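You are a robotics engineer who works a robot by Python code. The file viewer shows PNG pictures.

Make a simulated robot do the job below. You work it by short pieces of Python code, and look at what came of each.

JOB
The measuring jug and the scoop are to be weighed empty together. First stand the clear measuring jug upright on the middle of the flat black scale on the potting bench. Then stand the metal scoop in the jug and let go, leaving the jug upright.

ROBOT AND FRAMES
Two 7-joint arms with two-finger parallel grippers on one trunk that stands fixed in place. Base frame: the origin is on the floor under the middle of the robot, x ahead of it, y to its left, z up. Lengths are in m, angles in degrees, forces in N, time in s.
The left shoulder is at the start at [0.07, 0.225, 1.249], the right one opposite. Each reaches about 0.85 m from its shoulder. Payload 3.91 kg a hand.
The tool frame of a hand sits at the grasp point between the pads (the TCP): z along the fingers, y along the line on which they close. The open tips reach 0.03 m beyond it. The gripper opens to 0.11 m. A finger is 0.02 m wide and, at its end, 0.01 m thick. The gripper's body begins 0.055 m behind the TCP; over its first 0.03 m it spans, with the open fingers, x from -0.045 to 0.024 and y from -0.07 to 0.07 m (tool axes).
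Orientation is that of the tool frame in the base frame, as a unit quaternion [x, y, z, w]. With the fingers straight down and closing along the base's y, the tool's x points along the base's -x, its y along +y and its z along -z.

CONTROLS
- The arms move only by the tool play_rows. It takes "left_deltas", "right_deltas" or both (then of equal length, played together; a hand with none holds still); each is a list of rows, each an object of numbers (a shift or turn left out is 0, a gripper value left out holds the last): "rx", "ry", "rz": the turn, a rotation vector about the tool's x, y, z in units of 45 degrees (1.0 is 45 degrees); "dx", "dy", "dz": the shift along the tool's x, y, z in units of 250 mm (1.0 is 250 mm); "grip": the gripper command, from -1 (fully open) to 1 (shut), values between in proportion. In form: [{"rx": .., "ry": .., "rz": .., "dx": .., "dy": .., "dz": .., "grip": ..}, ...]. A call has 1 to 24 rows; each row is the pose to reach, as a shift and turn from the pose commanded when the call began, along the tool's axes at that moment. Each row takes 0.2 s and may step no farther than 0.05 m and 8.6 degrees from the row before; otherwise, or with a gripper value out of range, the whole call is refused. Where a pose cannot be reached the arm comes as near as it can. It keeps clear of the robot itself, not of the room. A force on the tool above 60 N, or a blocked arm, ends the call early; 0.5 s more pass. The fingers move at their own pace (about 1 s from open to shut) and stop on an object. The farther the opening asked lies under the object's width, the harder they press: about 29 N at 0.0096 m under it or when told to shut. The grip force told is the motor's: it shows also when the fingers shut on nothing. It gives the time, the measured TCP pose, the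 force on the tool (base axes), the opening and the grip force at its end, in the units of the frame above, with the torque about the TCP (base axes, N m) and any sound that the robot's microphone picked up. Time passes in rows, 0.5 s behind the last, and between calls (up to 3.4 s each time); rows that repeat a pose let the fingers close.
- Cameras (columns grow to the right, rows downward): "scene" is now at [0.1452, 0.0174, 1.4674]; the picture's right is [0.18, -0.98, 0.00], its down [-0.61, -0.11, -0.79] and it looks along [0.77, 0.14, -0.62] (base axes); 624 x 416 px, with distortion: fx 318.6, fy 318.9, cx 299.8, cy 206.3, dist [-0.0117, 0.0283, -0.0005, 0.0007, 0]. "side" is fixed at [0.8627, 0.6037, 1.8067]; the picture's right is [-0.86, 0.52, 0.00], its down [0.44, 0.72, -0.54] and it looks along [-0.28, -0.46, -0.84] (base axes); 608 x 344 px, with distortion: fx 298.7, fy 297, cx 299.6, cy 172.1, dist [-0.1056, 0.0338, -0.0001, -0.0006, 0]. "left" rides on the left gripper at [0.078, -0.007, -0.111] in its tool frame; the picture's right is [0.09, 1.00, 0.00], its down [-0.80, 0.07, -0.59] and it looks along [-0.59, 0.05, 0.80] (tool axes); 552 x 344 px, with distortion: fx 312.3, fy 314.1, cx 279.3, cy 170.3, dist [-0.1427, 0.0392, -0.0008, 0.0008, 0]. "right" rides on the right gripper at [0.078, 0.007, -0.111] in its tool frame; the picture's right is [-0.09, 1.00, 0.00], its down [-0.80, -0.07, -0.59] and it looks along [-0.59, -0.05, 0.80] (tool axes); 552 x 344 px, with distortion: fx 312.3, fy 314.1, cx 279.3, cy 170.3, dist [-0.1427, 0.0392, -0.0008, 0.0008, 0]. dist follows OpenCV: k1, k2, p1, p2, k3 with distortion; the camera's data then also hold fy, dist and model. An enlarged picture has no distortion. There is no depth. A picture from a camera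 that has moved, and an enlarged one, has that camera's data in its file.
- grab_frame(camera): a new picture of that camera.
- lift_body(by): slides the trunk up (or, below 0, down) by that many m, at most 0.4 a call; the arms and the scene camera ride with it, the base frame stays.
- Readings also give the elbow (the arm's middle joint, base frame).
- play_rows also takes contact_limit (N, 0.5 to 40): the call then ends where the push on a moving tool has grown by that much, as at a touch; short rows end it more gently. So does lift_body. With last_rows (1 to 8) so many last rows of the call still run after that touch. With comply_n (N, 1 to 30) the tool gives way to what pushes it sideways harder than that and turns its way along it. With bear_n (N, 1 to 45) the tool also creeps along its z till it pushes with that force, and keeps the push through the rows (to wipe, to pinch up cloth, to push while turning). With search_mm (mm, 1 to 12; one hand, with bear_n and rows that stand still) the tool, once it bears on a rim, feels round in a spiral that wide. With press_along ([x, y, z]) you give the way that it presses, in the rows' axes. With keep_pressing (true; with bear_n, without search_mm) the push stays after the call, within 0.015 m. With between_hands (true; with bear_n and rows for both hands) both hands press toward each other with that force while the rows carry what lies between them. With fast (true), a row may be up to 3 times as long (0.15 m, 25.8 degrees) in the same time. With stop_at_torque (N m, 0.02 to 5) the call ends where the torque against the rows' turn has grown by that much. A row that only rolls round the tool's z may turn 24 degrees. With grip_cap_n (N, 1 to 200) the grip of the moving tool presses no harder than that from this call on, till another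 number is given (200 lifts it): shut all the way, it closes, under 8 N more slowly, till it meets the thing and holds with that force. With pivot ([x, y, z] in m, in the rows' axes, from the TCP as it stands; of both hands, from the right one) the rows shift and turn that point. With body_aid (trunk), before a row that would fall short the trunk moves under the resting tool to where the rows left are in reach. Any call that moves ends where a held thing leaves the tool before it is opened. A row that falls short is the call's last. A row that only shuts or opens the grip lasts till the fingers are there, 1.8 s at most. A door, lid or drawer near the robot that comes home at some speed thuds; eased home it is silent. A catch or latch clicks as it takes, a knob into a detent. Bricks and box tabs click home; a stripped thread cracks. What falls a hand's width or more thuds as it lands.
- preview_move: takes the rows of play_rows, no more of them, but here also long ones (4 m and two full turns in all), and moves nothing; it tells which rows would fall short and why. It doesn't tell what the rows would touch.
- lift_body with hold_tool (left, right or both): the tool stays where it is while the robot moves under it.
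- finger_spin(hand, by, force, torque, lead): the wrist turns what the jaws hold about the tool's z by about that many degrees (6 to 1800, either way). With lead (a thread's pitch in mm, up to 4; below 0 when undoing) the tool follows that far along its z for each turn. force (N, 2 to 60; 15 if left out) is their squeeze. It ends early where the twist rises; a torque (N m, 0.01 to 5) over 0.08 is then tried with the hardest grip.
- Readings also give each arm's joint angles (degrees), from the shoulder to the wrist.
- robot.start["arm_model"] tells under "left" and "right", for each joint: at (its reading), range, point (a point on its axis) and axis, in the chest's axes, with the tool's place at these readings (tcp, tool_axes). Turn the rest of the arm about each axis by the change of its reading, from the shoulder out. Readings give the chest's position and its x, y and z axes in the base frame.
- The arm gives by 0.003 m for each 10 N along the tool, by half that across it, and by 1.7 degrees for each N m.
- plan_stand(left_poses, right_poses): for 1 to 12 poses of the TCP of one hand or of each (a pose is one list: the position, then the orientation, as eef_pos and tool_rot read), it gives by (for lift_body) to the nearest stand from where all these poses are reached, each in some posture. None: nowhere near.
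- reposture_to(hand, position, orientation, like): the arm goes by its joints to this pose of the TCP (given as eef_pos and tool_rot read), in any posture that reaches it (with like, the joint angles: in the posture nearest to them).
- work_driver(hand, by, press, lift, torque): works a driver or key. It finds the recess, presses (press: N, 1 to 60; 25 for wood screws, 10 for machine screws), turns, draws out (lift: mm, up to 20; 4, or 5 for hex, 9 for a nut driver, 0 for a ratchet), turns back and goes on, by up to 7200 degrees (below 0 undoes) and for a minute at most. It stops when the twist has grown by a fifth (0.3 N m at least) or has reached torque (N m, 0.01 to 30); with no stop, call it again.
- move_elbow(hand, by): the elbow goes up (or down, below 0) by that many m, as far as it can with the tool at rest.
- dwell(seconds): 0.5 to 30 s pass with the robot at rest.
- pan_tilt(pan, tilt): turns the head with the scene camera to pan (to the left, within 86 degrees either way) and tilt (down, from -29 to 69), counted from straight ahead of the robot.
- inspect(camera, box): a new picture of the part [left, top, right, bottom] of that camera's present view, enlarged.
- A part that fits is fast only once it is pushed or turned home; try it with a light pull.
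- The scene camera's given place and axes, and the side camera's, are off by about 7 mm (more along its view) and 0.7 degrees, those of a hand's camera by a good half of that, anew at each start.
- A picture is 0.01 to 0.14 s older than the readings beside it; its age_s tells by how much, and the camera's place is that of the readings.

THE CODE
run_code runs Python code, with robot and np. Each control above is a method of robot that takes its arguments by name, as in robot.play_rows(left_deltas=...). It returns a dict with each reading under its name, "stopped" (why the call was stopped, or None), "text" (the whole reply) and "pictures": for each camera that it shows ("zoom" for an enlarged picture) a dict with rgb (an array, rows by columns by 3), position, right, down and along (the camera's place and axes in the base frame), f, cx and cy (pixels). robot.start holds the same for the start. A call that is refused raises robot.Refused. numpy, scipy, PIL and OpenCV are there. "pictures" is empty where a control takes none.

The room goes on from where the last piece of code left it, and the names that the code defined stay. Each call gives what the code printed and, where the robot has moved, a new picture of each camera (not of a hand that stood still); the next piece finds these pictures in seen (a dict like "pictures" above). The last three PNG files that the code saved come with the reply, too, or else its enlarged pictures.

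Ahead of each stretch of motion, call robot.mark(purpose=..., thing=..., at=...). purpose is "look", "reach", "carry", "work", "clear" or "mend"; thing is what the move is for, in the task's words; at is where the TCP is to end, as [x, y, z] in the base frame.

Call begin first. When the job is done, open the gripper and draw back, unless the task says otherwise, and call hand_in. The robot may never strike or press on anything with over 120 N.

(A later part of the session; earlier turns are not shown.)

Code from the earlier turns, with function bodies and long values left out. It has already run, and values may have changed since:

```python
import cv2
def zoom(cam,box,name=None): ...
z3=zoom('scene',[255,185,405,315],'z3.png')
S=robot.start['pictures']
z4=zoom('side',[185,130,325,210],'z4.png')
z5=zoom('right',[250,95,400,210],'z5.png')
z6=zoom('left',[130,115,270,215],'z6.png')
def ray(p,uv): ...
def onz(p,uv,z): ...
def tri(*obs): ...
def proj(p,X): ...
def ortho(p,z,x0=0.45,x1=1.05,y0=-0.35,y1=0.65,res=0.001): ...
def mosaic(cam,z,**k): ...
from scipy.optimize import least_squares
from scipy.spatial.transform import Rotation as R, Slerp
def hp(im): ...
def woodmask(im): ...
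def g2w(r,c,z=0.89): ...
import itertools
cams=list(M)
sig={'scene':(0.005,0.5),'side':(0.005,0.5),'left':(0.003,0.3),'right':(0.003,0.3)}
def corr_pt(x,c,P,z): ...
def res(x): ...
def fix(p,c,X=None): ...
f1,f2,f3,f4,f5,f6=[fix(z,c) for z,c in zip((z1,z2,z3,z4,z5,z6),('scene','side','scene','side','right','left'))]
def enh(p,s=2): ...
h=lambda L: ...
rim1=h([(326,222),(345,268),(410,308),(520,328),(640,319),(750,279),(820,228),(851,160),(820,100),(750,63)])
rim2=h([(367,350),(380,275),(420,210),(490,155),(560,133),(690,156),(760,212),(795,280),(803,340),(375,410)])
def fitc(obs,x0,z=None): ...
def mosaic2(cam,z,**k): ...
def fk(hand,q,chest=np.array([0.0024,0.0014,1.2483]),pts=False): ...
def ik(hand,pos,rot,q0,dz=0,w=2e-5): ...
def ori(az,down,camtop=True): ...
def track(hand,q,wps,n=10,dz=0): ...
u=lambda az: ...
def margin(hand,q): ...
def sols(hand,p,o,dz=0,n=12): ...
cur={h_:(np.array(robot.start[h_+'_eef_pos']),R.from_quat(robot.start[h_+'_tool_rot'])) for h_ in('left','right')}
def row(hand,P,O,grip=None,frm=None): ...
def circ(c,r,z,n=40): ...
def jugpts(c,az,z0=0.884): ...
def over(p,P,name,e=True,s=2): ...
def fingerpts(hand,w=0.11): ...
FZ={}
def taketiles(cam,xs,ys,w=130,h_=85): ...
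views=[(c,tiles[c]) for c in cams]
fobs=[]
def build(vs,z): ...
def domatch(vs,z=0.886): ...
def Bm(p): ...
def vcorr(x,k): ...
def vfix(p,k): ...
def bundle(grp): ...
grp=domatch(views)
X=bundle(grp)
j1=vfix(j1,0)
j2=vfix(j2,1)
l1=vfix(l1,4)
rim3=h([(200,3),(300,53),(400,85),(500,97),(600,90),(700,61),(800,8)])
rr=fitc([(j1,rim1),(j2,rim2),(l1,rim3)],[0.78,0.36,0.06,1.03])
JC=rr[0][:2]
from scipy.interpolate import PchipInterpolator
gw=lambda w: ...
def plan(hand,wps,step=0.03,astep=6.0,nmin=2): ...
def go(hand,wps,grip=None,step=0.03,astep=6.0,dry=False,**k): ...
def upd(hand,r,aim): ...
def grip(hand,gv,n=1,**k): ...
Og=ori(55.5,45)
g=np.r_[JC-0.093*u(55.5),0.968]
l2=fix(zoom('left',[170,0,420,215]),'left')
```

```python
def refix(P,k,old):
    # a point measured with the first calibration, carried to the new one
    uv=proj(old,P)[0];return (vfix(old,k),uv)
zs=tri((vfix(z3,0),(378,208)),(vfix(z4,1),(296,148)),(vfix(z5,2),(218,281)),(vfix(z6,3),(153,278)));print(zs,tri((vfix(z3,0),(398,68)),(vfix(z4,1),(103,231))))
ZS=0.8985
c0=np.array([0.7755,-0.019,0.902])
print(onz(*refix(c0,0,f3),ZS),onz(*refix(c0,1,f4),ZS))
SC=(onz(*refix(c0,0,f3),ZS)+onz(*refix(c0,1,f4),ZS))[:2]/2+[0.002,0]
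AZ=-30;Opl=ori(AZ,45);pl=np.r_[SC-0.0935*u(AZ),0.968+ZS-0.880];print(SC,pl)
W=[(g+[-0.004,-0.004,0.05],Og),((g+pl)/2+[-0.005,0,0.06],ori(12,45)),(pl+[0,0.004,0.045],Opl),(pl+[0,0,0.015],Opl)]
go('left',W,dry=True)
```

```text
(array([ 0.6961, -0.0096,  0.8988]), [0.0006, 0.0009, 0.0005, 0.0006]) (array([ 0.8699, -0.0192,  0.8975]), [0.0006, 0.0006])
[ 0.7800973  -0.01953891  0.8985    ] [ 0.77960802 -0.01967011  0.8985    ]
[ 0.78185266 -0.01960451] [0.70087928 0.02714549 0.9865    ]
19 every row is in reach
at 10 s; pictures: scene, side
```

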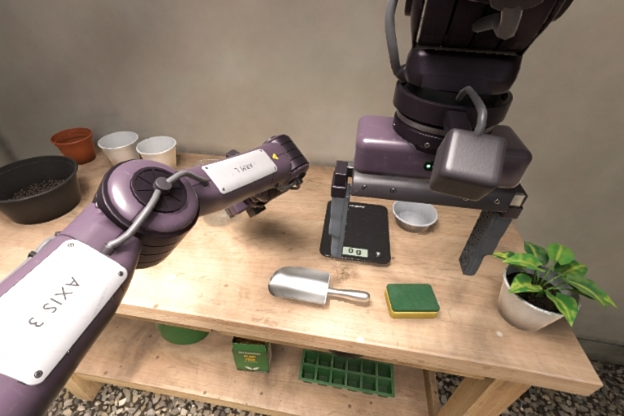

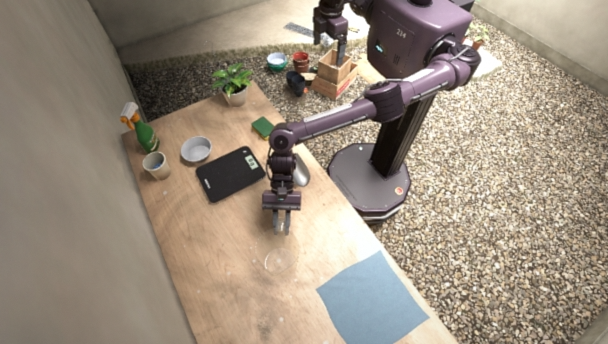

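```python
W=[(g+[-0.004,-0.004,0.055],Og),((g+pl)/2+[-0.005,0,0.07],ori(12,45)),(pl+[0,0.004,0.055],Opl),(pl+[0,0,0.02],Opl)]
robot.mark(purpose='carry',thing='clear measuring jug',at=pl.round(3).tolist())
r=go('left',W)
JP=jugpts(SC,AZ,ZS+0.02)
l3=fix(zoom('left',[170,0,420,215]),'left');over(l3,JP,'a.png',e=False)
p=vfix(zoom('side',[185,120,285,210]),1);over(p,JP,'b.png',e=False)
```

```text
stopped in row 14 (left hand): the held thing left the tool; the commanded pose is now the measured one {'eef_pos': [0.7022, 0.0766, 1.0464], 'tool_rot': [0.92, -0.088, 0.38, 0.038], 'ft_force': [-0.3, -0.2, -0.1], 'wrist_torque': [-0.01, 0.02, 0.0], 'width': 0.0002, 'gripper_force': 22.1, 'joint angles': [111.3, 20.5, -124.5, 82.0, -37.9, -12.5, -37.7], 'elbow': [0.3427, 0.3154, 1.3425]} aim [0.7009 0.0271 1.0065] t 13.4
["left joints allow a turn about the tool's z of: [150.0, -360.0]", 'stopped in row 14 (left hand): the held thing left the tool; the commanded pose is now the measured one']
at 14 s; pictures: scene, left, side, a.png, b.png
```

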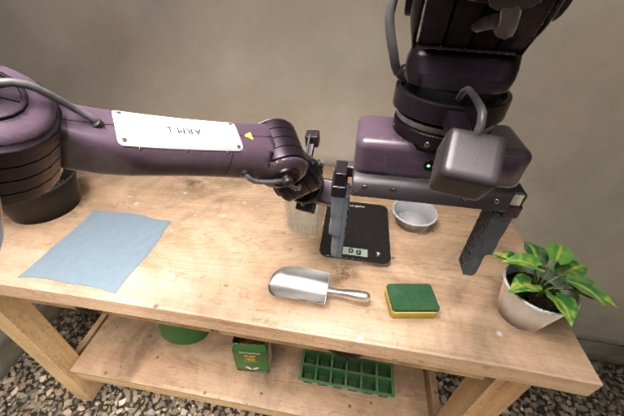

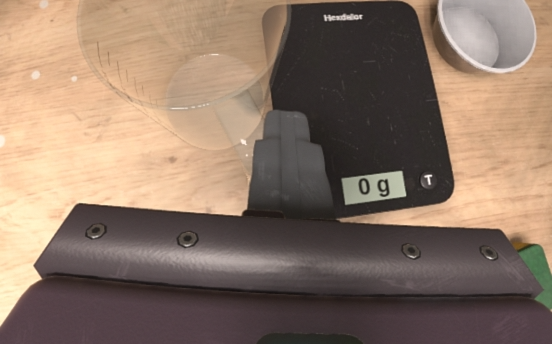

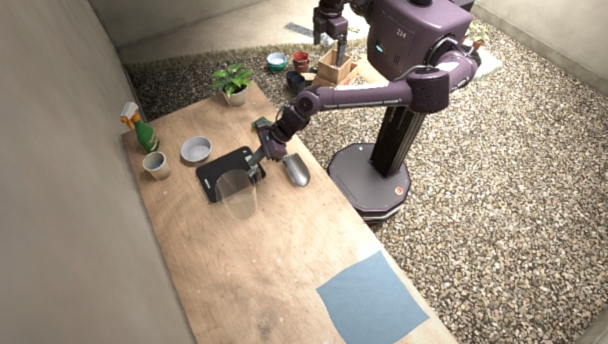

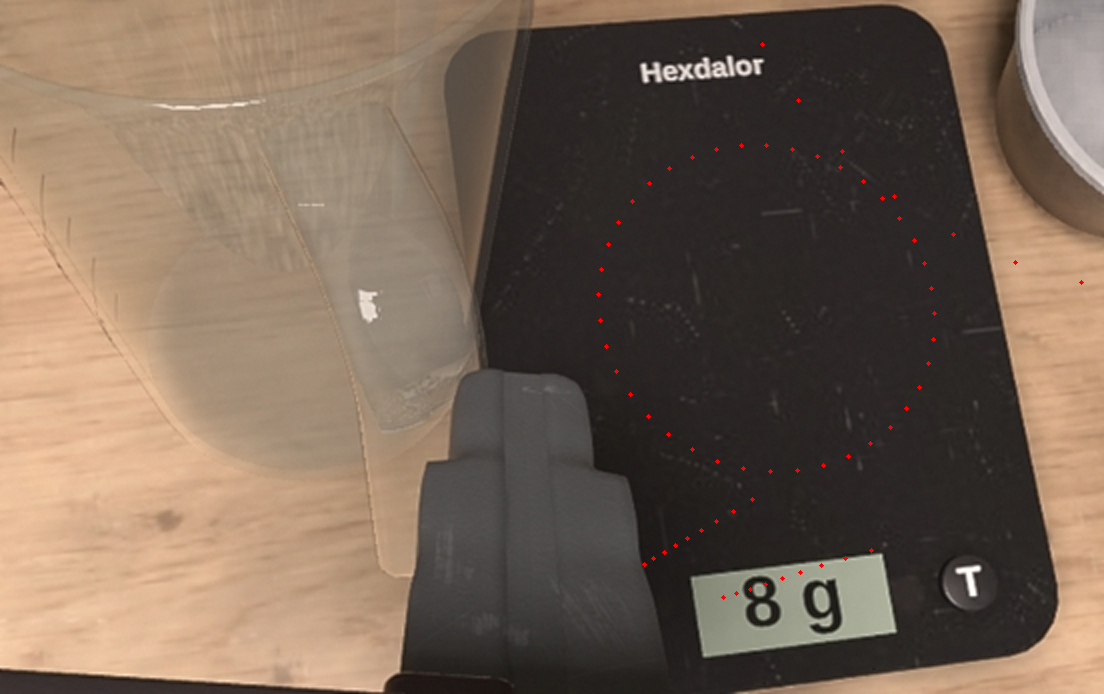

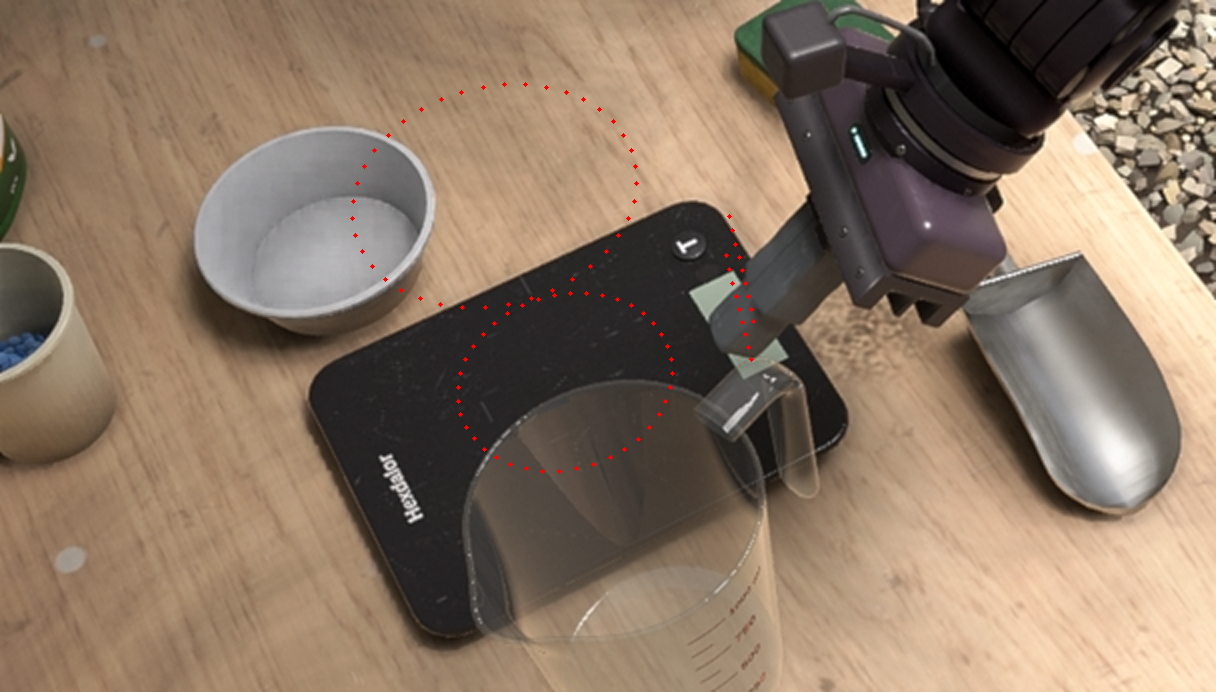

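```python
print(r['text'])
a=robot.grab_frame(camera='left');print(a['text'])
l4=fix(zoom('left',[50,0,400,220]),'left');over(l4,None,'a.png',e=False)
s4=vfix(zoom('side',[195,155,285,228]),1);over(s4,None,'b.png',e=True)
c4=fix(zoom('scene',[265,170,375,265]),'scene');over(c4,None,'c.png',e=False)
```

```text
time_s: 13.4
left_eef_pos: [0.7022, 0.0766, 1.0464]
left_tool_rot: [0.92, -0.088, 0.38, 0.038]
left_ft_force: [-0.3, -0.2, -0.1]
left_wrist_torque: [-0.01, 0.02, 0.0]
left_width: 0.0002
left_gripper_force: 22.1
left_joint angles: [111.3, 20.5, -124.5, 82.0, -37.9, -12.5, -37.7]
left_elbow: [0.3427, 0.3154, 1.3425]
right_eef_pos: [0.3737, -0.0372, 1.2616]
right_tool_rot: [0.002, 1.0, 0.0, -0.001]
right_ft_force: [1.0, -0.2, -0.3]
right_wrist_torque: [-0.01, 0.04, -0.01]
right_width: 0.1102
right_gripper_force: 0.0
right_joint angles: [150.8, 17.9, -106.7, 103.5, -81.6, 56.5, 171.2]
right_elbow: [0.2171, -0.3002, 1.4996]
left joints allow a turn about the tool's z of: [150.0, -360.0]
trunk travel left (down, up): [-0.744, 0.196]
chest position: [0.0056, 0.0007, 1.2478]
chest axes: [[1.0, 0.0, -0.0042], [0.0, 1.0, -0.0001], [0.0042, 0.0001, 1.0]]
head pan, tilt: [10.2, 37.9]
stopped in row 14 (left hand): the held thing left the tool; the commanded pose is now the measured one
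taken
at 14 s; pictures: a.png, b.png, c.png
```

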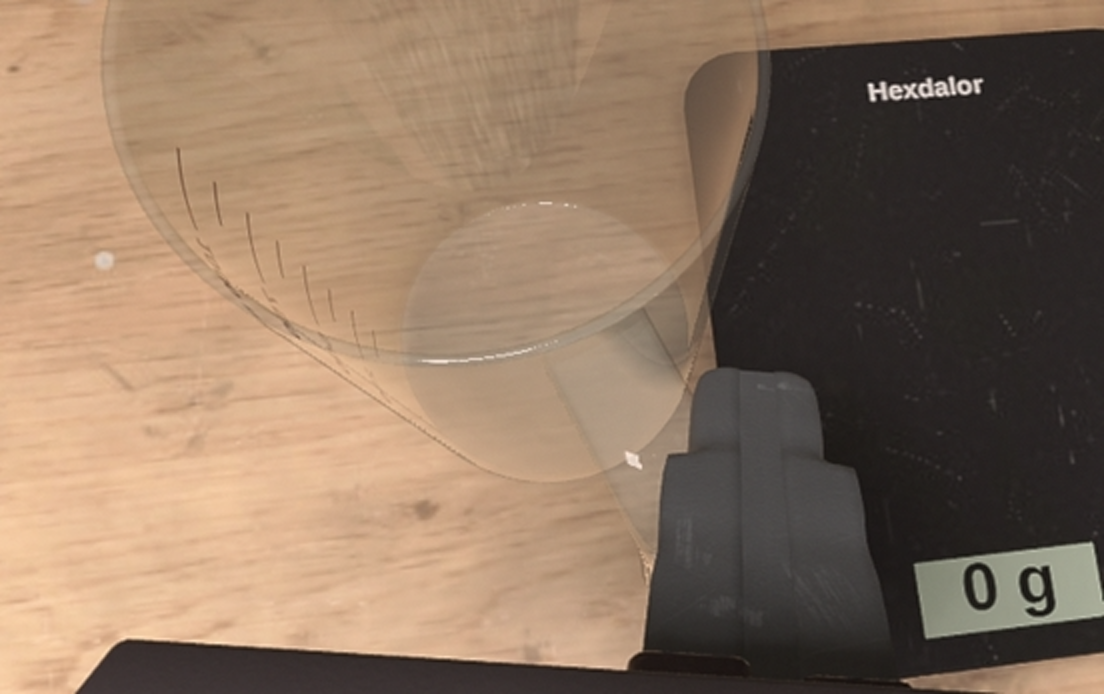

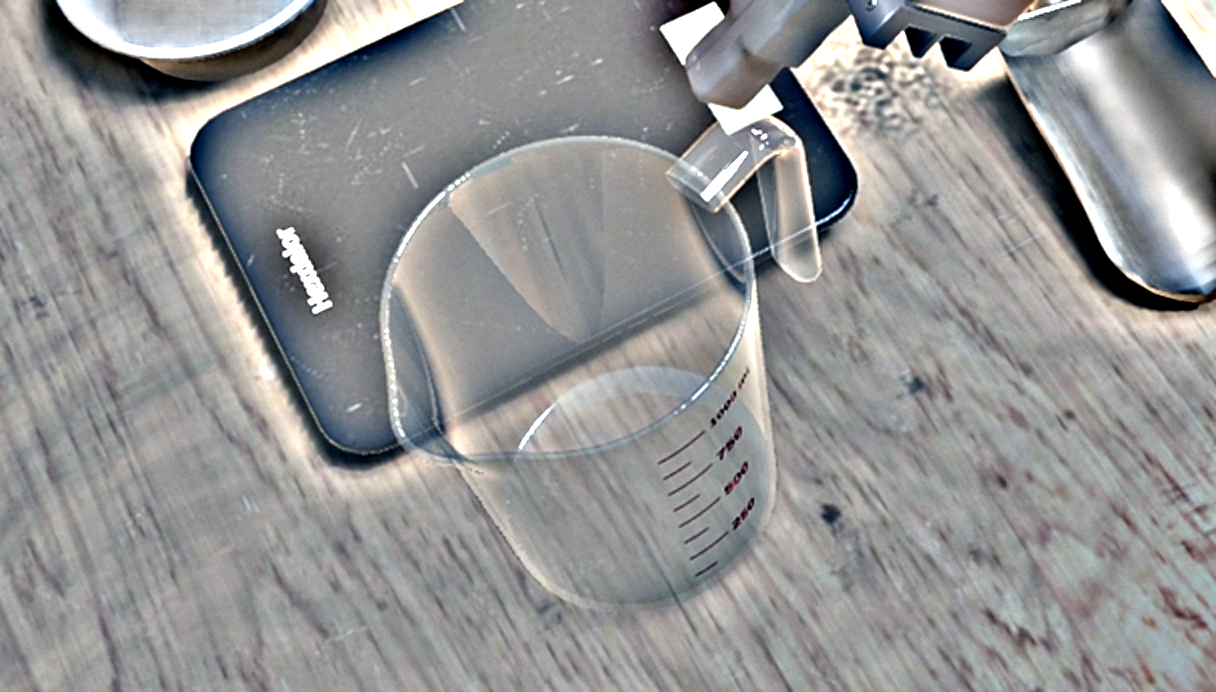

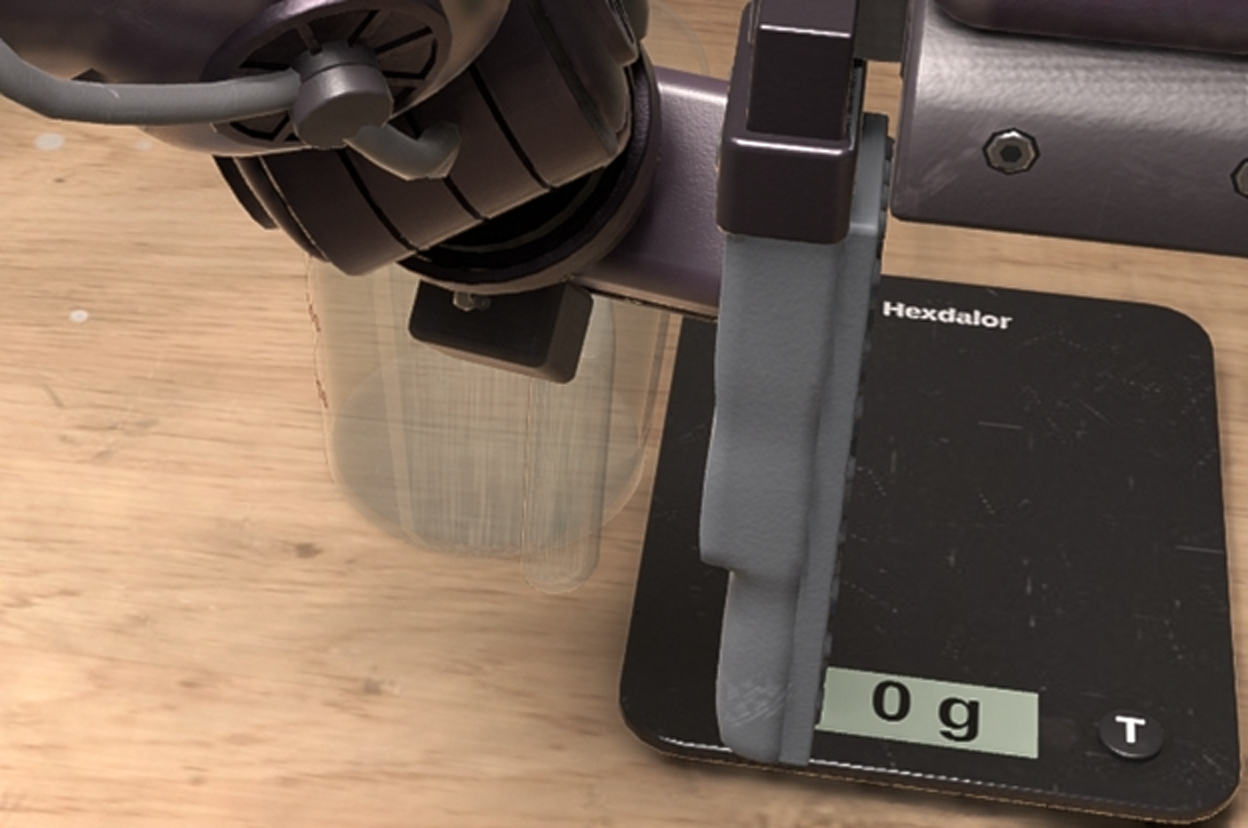

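```python
rl=h([(105,60),(120,150),(170,240),(250,307),(350,352),(440,361),(550,346),(650,290),(720,213),(765,100)])
rs=h([(400,250),(460,180),(520,150),(600,137),(670,155),(745,245),(748,305),(710,385),(650,428),(580,453)])
print(fitc([(l4,rl),(s4,rs)],[0.79,0.12,0.058,1.025]),fitc([(l4,rl)],[0.79,0.12,0.058],1.0248),fitc([(s4,rs)],[0.79,0.12,0.058],1.0248))
print('base',fitc([(l4,h([(408,320),(440,245),(545,203),(640,238),(688,330)])),(s4,h([(520,447),(555,403),(650,366),(700,380)]))],[0.79,0.12,0.047],0.8845))
J2=fitc([(l4,rl)],[0.79,0.12,0.058],1.0248)[0][:2]
print('handle',onz(s4,h([(800,272)])[0],0.909), 'scale 0',onz(l4,h([(980,588)])[0],ZS),onz(l4,h([(926,88)])[0],ZS))
hb=onz(s4,h([(800,272)])[0],0.909)[:2];HA=np.degrees(np.arctan2(*(J2-hb)[::-1]));print(HA)
def rimgrasp(c,az,dn,z0):
    O=R.from_rotvec(np.r_[u(az),0]*np.radians(-4))*ori(az,dn)
    return np.r_[c+0.0555*u(az+90)-0.003*u(az),z0+0.1448-0.011],O
q=np.array(r['left_joint angles'])
for dn in(45,50,55):
  for a1,a2 in((10,5),(10,-10),(0,0)):
    G1,G2=rimgrasp(J2,a1,dn,0.88),rimgrasp(SC,a2,dn,ZS)
    print(dn,a1,a2,track('left',q,[(G1[0]+[-0.03,0,0.06],G1[1]),G1,(G2[0]+[0,0,0.03],G2[1]),G2],n=4))
print(G1[1].as_matrix().round(3))
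```

```text
(array([0.8   , 0.1195, 0.059 , 1.0234]), np.float64(0.0014)) (array([0.8004, 0.1187, 0.0591]), np.float64(0.0004)) (array([0.7994, 0.1207, 0.059 ]), np.float64(0.0007))
base (array([0.8007, 0.1195, 0.0469]), np.float64(0.0012))
handle [0.71237998 0.08656477 0.909     ] scale 0 [ 0.6967251  -0.01027264  0.8985    ] [ 0.87101772 -0.02014439  0.8985    ]
20.056631861719175
45 10 5 [([109.0, 20.0, -124.0, 66.0, -46.0, -9.0, -29.0], np.float64(0.0), np.float64(0.0)), ([100.0, 14.0, -126.0, 52.0, -39.0, -7.0, -32.0], np.float64(0.0), np.float64(0.0)), ([102.0, -1.0, -121.0, 46.0, -47.0, -5.0, -29.0], np.float64(0.0), np.float64(0.0)), ([99.0, -2.0, -122.0, 45.0, -45.0, -7.0, -29.0], np.float64(0.0), np.float64(0.0))]
45 10 -10 [([109.0, 20.0, -124.0, 66.0, -46.0, -9.0, -29.0], np.float64(0.0), np.float64(0.0)), ([100.0, 14.0, -126.0, 52.0, -39.0, -7.0, -32.0], np.float64(0.0), np.float64(0.0)), ([103.0, 3.0, -124.0, 46.0, -36.0, 4.0, -42.0], np.float64(0.0), np.float64(0.0)), ([99.0, 3.0, -125.0, 45.0, -33.0, 3.0, -42.0], np.float64(0.0), np.float64(0.0))]
45 0 0 [([109.0, 23.0, -125.0, 65.0, -38.0, -3.0, -39.0], np.float64(0.0), np.float64(0.0)), ([100.0, 16.0, -127.0, 51.0, -32.0, -1.0, -42.0], np.float64(0.0), np.float64(0.0)), ([103.0, 1.0, -122.0, 47.0, -43.0, -3.0, -34.0], np.float64(0.0), np.float64(0.0)), ([100.0, 0.0, -123.0, 46.0, -41.0, -4.0, -34.0], np.float64(0.0), np.float64(0.0))]
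50 10 5 [([109.0, 18.0, -123.0, 61.0, -49.0, -2.0, -31.0], np.float64(0.0), np.float64(0.0)), ([99.0, 11.0, -126.0, 46.0, -42.0, 0.0, -34.0], np.float64(0.0), np.float64(0.0)), ([102.0, -4.0, -123.0, 38.0, -50.0, 3.0, -31.0], np.float64(0.0), np.float64(0.0)), ([99.0, -5.0, -124.0, 38.0, -48.0, 2.0, -31.0], np.float64(0.0), np.float64(0.0))]
50 10 -10 [([109.0, 18.0, -123.0, 61.0, -49.0, -2.0, -31.0], np.float64(0.0), np.float64(0.0)), ([99.0, 11.0, -126.0, 46.0, -42.0, 0.0, -34.0], np.float64(0.0), np.float64(0.0)), ([102.0, -1.0, -125.0, 38.0, -40.0, 13.0, -43.0], np.float64(0.0), np.float64(0.0)), ([99.0, -1.0, -126.0, 37.0, -37.0, 11.0, -43.0], np.float64(0.0), np.float64(0.0))]
50 0 0 [([109.0, 20.0, -125.0, 60.0, -42.0, 4.0, -40.0], np.float64(0.0), np.float64(0.0)), ([99.0, 13.0, -127.0, 45.0, -36.0, 7.0, -43.0], np.float64(0.0), np.float64(0.0)), ([102.0, -3.0, -124.0, 39.0, -46.0, 6.0, -35.0], np.float64(0.0), np.float64(0.0)), ([99.0, -3.0, -124.0, 39.0, -44.0, 4.0, -35.0], np.float64(0.0), np.float64(0.0))]
55 10 5 [([108.0, 15.0, -124.0, 55.0, -52.0, 5.0, -33.0], np.float64(0.0), np.float64(0.0)), ([99.0, 8.0, -127.0, 38.0, -46.0, 9.0, -36.0], np.float64(0.0), np.float64(0.0)), ([100.0, -10.0, -127.0, 27.0, -52.0, 15.0, -33.0], np.float64(0.0), np.float64(0.0)), ([97.0, -10.0, -127.0, 27.0, -50.0, 13.0, -33.0], np.float64(0.0), np.float64(0.0))]
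55 10 -10 [([108.0, 15.0, -124.0, 55.0, -52.0, 5.0, -33.0], np.float64(0.0), np.float64(0.0)), ([99.0, 8.0, -127.0, 38.0, -46.0, 9.0, -36.0], np.float64(0.0), np.float64(0.0)), ([100.0, -8.0, -131.0, 26.0, -43.0, 25.0, -44.0], np.float64(0.0), np.float64(0.0)), ([97.0, -8.0, -131.0, 25.0, -40.0, 23.0, -44.0], np.float64(0.0), np.float64(0.0))]
55 0 0 [([108.0, 16.0, -126.0, 53.0, -45.0, 11.0, -42.0], np.float64(0.0), np.float64(0.0)), ([98.0, 9.0, -129.0, 36.0, -40.0, 16.0, -44.0], np.float64(0.0), np.float64(0.0)), ([101.0, -8.0, -128.0, 28.0, -49.0, 17.0, -37.0], np.float64(0.0), np.float64(0.0)), ([98.0, -8.0, -129.0, 28.0, -47.0, 15.0, -36.0], np.float64(0.0), np.float64(0.0))]
[[ 0.819 -0.     0.574]
 [ 0.04  -0.998 -0.057]
 [ 0.572  0.07  -0.817]]
at 14 s; pictures: none, as the robot has not moved
```

```python
J2=np.array([0.8003,0.1192])
G1=rimgrasp(J2,5,52,0.88);G2=rimgrasp(SC,0,52,ZS)
W=[([0.70,0.09,1.082],ori(-7,47)),(G1[0]+[-0.04,-0.01,0.078],G1[1]),(G1[0]+[-0.015,0,0.04],G1[1]),G1]
t=robot.preview_move(left_deltas=[row('left',*w) for w in W+[(G1[0]+[0,0,0.045],G1[1]),(G2[0]+[0,0,0.025],G2[1]),G2]])['text'];print(t)
if t.startswith('every'):
    robot.mark(purpose='mend',thing='clear measuring jug',at=G1[0].round(3).tolist())
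    r=go('left',W,grip=gw(0.045),step=0.022)
    l5=fix(zoom('left',[180,20,530,230]),'left');over(l5,jugpts(J2,20,0.881),'a.png',e=False)
    over(vfix(zoom('side',[195,150,315,235]),1),jugpts(J2,20,0.881),'b.png',e=False)
```

```text
every row is in reach
None {'eef_pos': [0.7946, 0.1736, 1.0149], 'tool_rot': [0.944, 0.051, 0.326, 0.019], 'ft_force': [0.1, 0.6, 0.1], 'wrist_torque': [-0.01, 0.03, 0.02], 'width': 0.0453, 'gripper_force': 0.0, 'joint angles': [99.6, 12.6, -124.0, 45.0, -42.0, 4.4, -40.4], 'elbow': [0.3655, 0.2744, 1.2849]} aim [0.7925 0.1742 1.0138] t 16.7
["left joints allow a turn about the tool's z of: [150.0, -360.0]"]
at 17 s; pictures: scene, left, side, a.png, b.png
```

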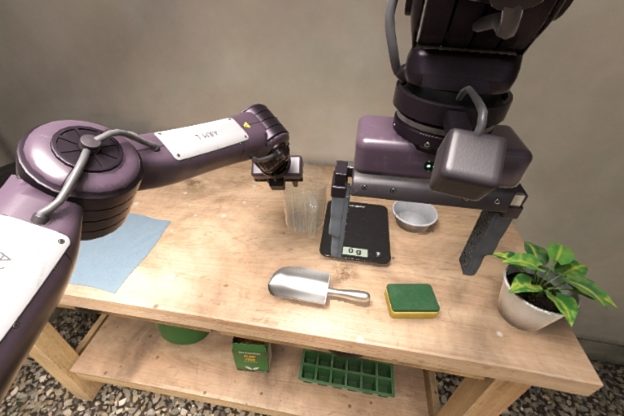

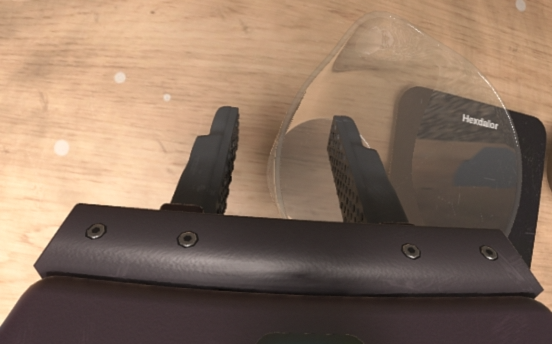

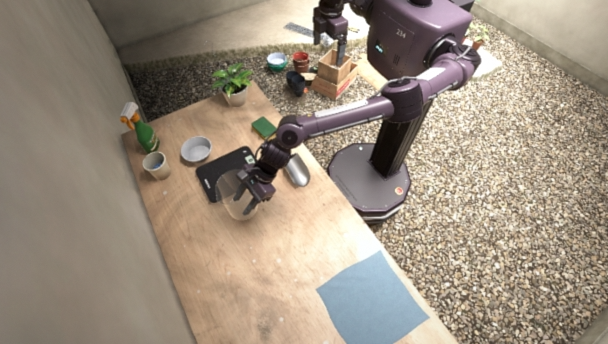

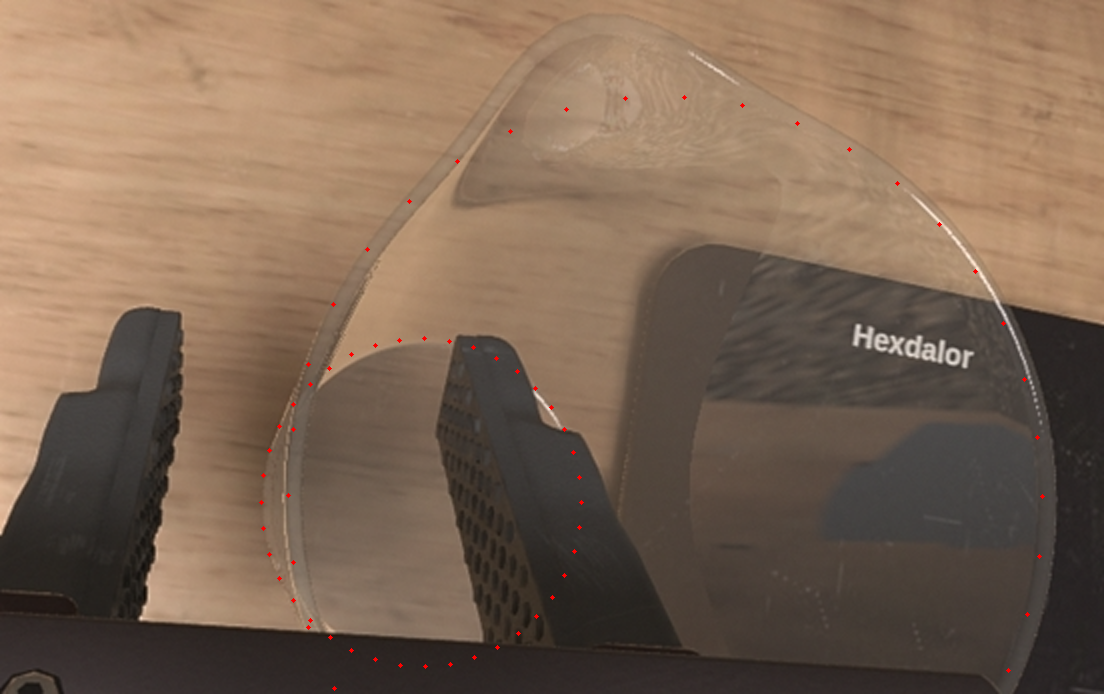

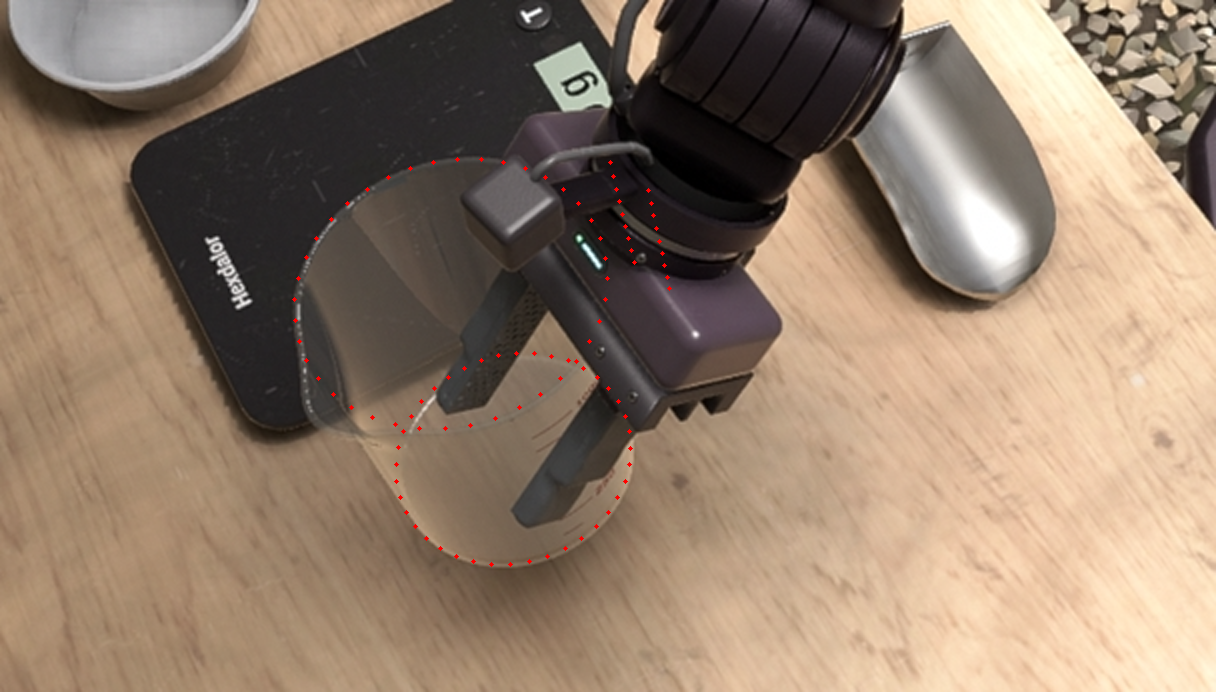

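```python
r=grip('left',1.0)
l5=fix(zoom('left',[180,20,530,230]),'left');over(l5,jugpts(J2,20,0.881),'a.png',e=False)
over(fix(zoom('scene',[245,150,345,240]),'scene'),jugpts(J2,20,0.881),'b.png',e=False)
```

```text
None {'eef_pos': [0.7945, 0.1739, 1.0144], 'tool_rot': [0.943, 0.051, 0.328, 0.018], 'ft_force': [-1.2, 0.3, 0.1], 'mean force': [0.11, -0.29, -0.06], 'wrist_torque': [0.03, 0.1, 0.01], 'width': 0.0079, 'gripper_force': 28.9, 'joint angles': [99.6, 12.7, -124.1, 45.3, -41.8, 4.1, -40.5], 'elbow': [0.3628, 0.2758, 1.2859]} aim [0.7925 0.1742 1.0138] t 18.2
["left joints allow a turn about the tool's z of: [150.0, -360.0]"]
at 18 s; pictures: scene, left, side, a.png, b.png
```

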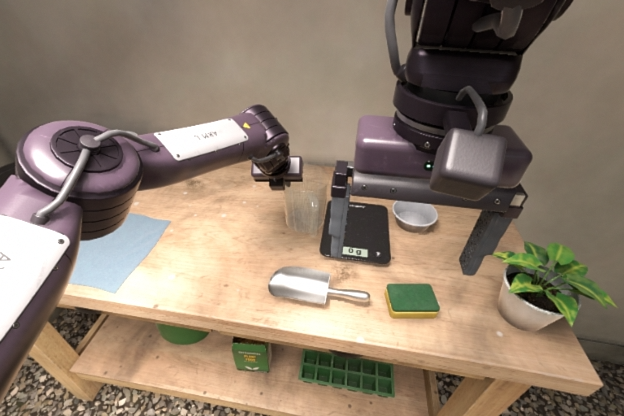

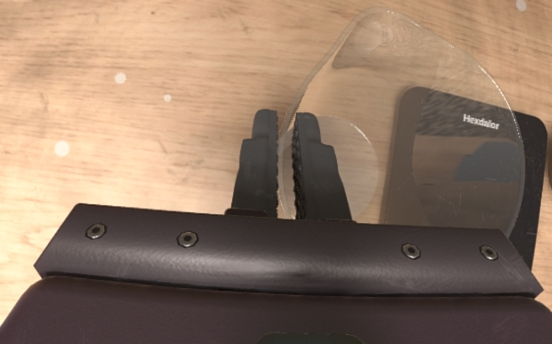

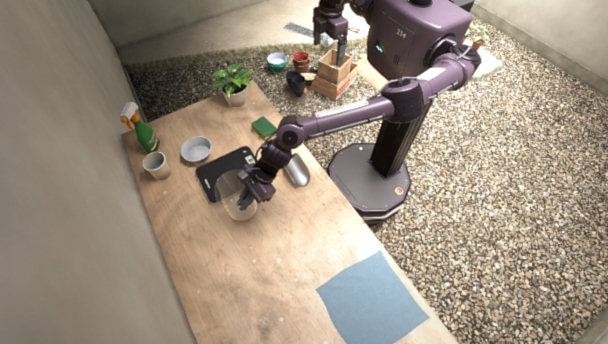

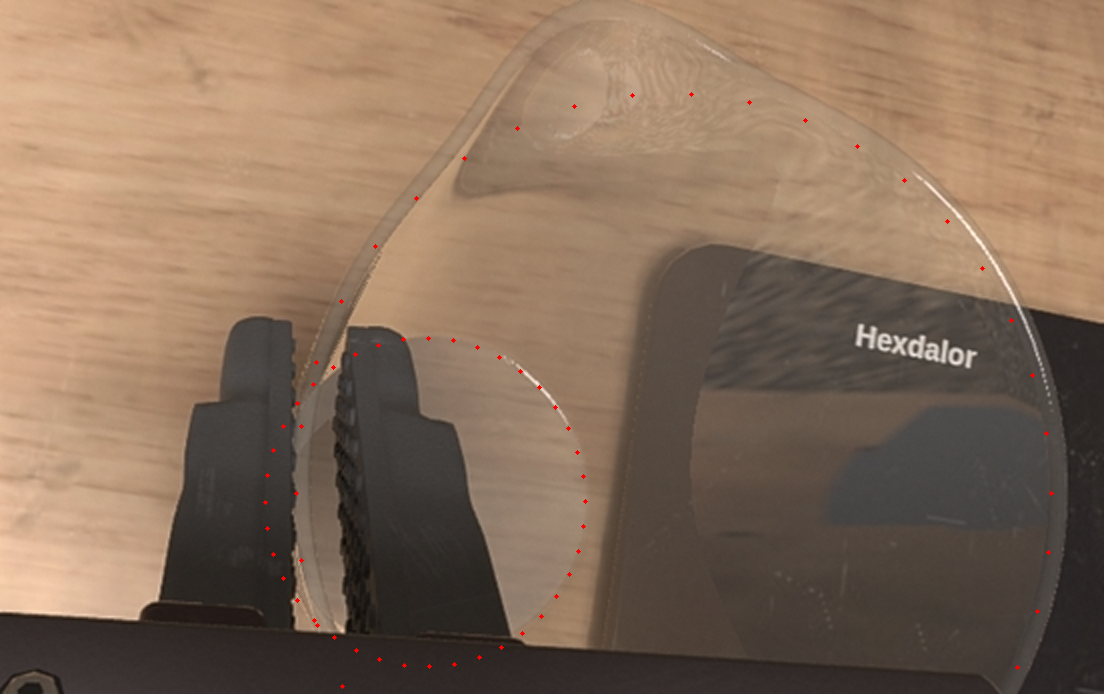

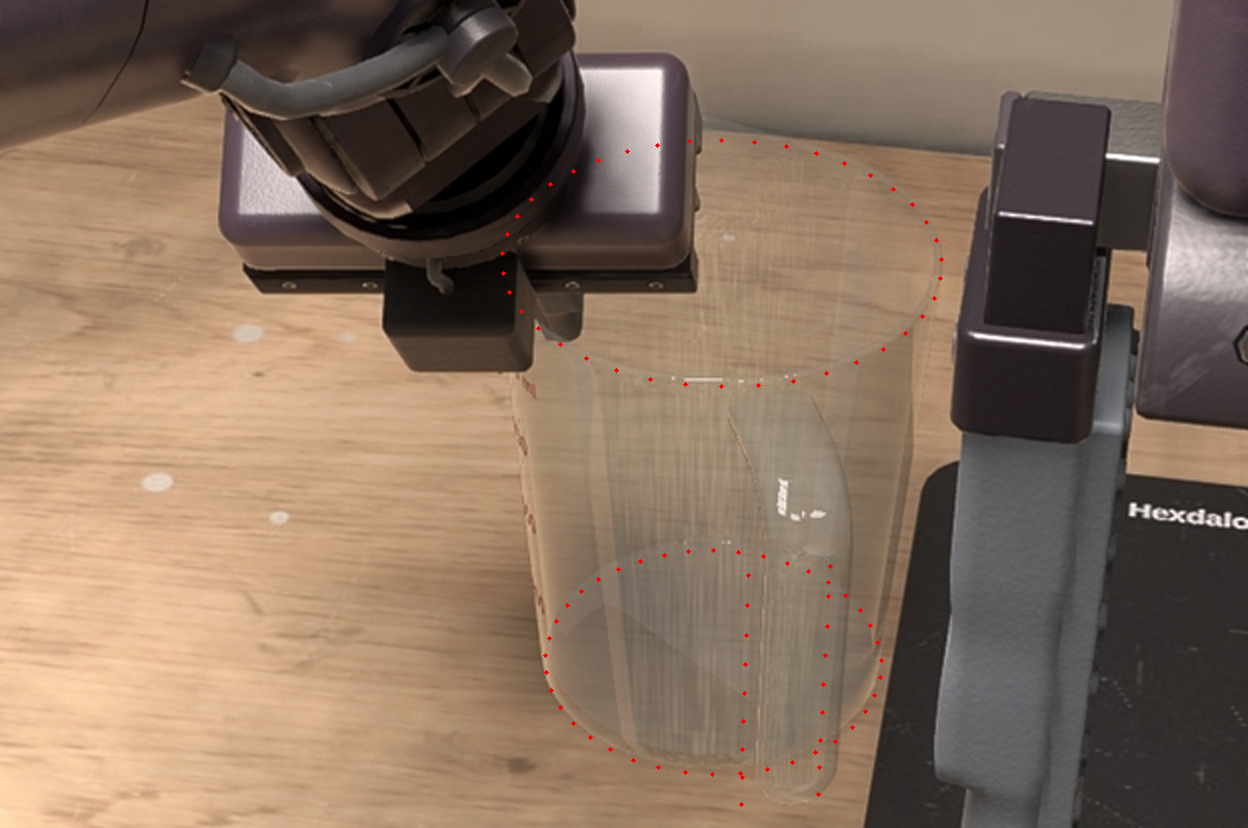

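```python
robot.mark(purpose='carry',thing='clear measuring jug',at=G2[0].round(3).tolist())
r=go('left',[(G1[0]+[0,0,0.04],G1[1])],step=0.015)
l5=fix(zoom('left',[180,20,530,230]),'left');over(l5,jugpts(J2,20,0.921),'a.png',e=False)
over(fix(zoom('scene',[245,140,345,230]),'scene'),jugpts(J2,20,0.921),'b.png',e=False)
```

```text
None {'eef_pos': [0.7954, 0.1722, 1.0531], 'tool_rot': [0.943, 0.051, 0.328, 0.017], 'ft_force': [1.4, 1.0, -2.2], 'wrist_torque': [0.05, -0.02, -0.01], 'width': 0.0079, 'gripper_force': 29.2, 'joint angles': [104.2, 12.7, -125.4, 46.9, -44.0, 6.6, -39.1], 'elbow': [0.3584, 0.2745, 1.3122]} aim [0.7925 0.1742 1.0538] t 19.5
["left joints allow a turn about the tool's z of: [150.0, -360.0]"]
at 20 s; pictures: scene, left, side, a.png, b.png
```

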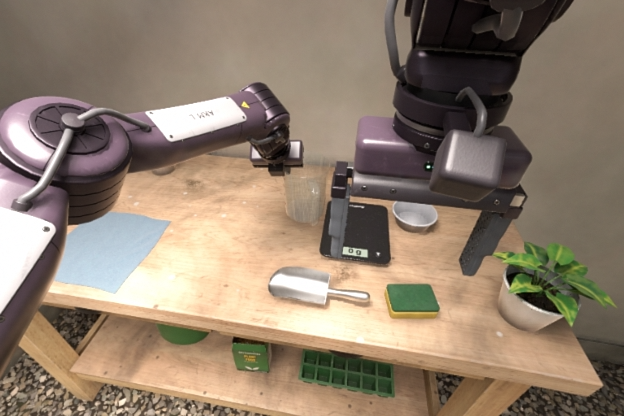

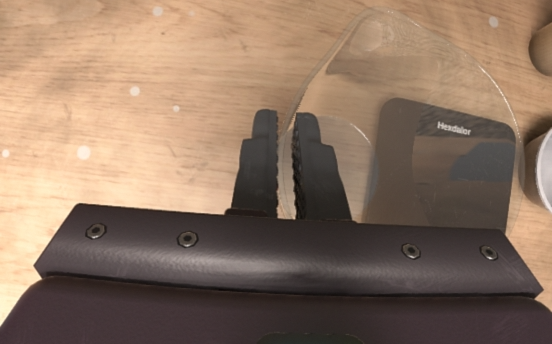

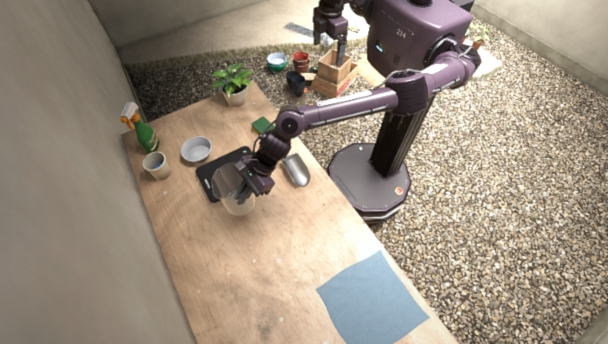

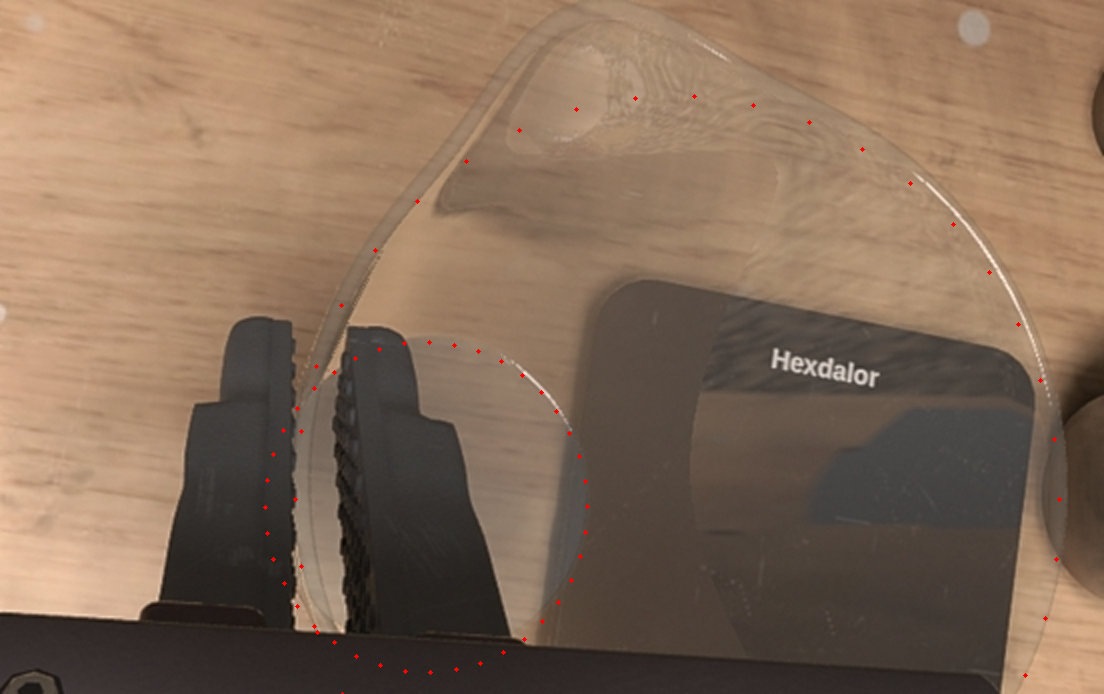

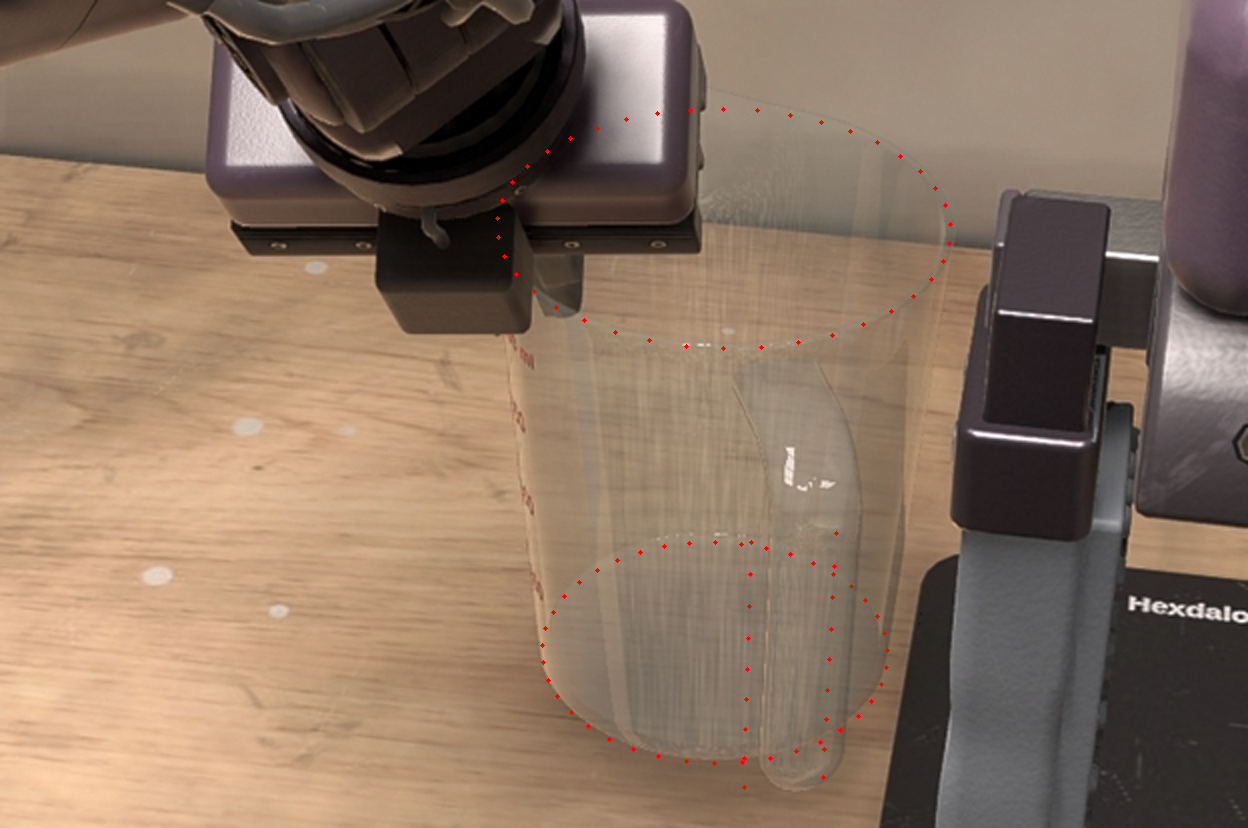

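```python
cur['left']=(cur['left'][0]+[0.002,-0.001,0],cur['left'][1])
r=go('left',[(G2[0]+[0.001,0.008,0.022],G2[1]),(G2[0]+[0,0,0.008],G2[1])],step=0.02)
if not r['stopped']:
    r=go('left',[(G2[0]+[0,0,-0.005],G2[1])],step=0.002,contact_limit=2.5)
l5=fix(zoom('left',[180,20,530,230]),'left');over(l5,jugpts(SC,17,ZS),'a.png',e=False)
over(fix(zoom('scene',[300,160,410,270]),'scene'),jugpts(SC,17,ZS),'b.png',e=False)
```

```text
None {'eef_pos': [0.7802, 0.0343, 1.0409], 'tool_rot': [0.945, 0.014, 0.325, 0.034], 'ft_force': [-0.4, -1.9, -2.6], 'wrist_torque': [0.11, -0.03, -0.02], 'width': 0.0079, 'gripper_force': 29.2, 'joint angles': [100.6, -2.6, -122.4, 39.1, -46.9, 5.4, -36.0], 'elbow': [0.3643, 0.1971, 1.2931]} aim [0.7789 0.0359 1.0403] t 21.8
["left joints allow a turn about the tool's z of: [150.0, -360.0]"]
stopped in row 7 (left hand): the force on the tool changed by as much as was asked; the commanded pose now lies on the row's line, as far along as the tool got {'eef_pos': [0.78, 0.0356, 1.0329], 'tool_rot': [0.945, 0.013, 0.325, 0.032], 'ft_force': [0.7, -0.4, -2.0], 'wrist_torque': [0.11, 0.0, 0.02], 'width': 0.0079, 'gripper_force': 28.9, 'joint angles': [99.6, -3.0, -122.7, 38.1, -46.5, 5.4, -36.3], 'elbow': [0.3645, 0.1896, 1.2862]} aim [0.7789 0.0359 1.0273] t 23.7
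["left joints allow a turn about the tool's z of: [150.0, -360.0]", "stopped in row 7 (left hand): the force on the tool changed by as much as was asked; the commanded pose now lies on the row's line, as far along as the tool got"]
at 24 s; pictures: scene, left, side, a.png, b.png
```

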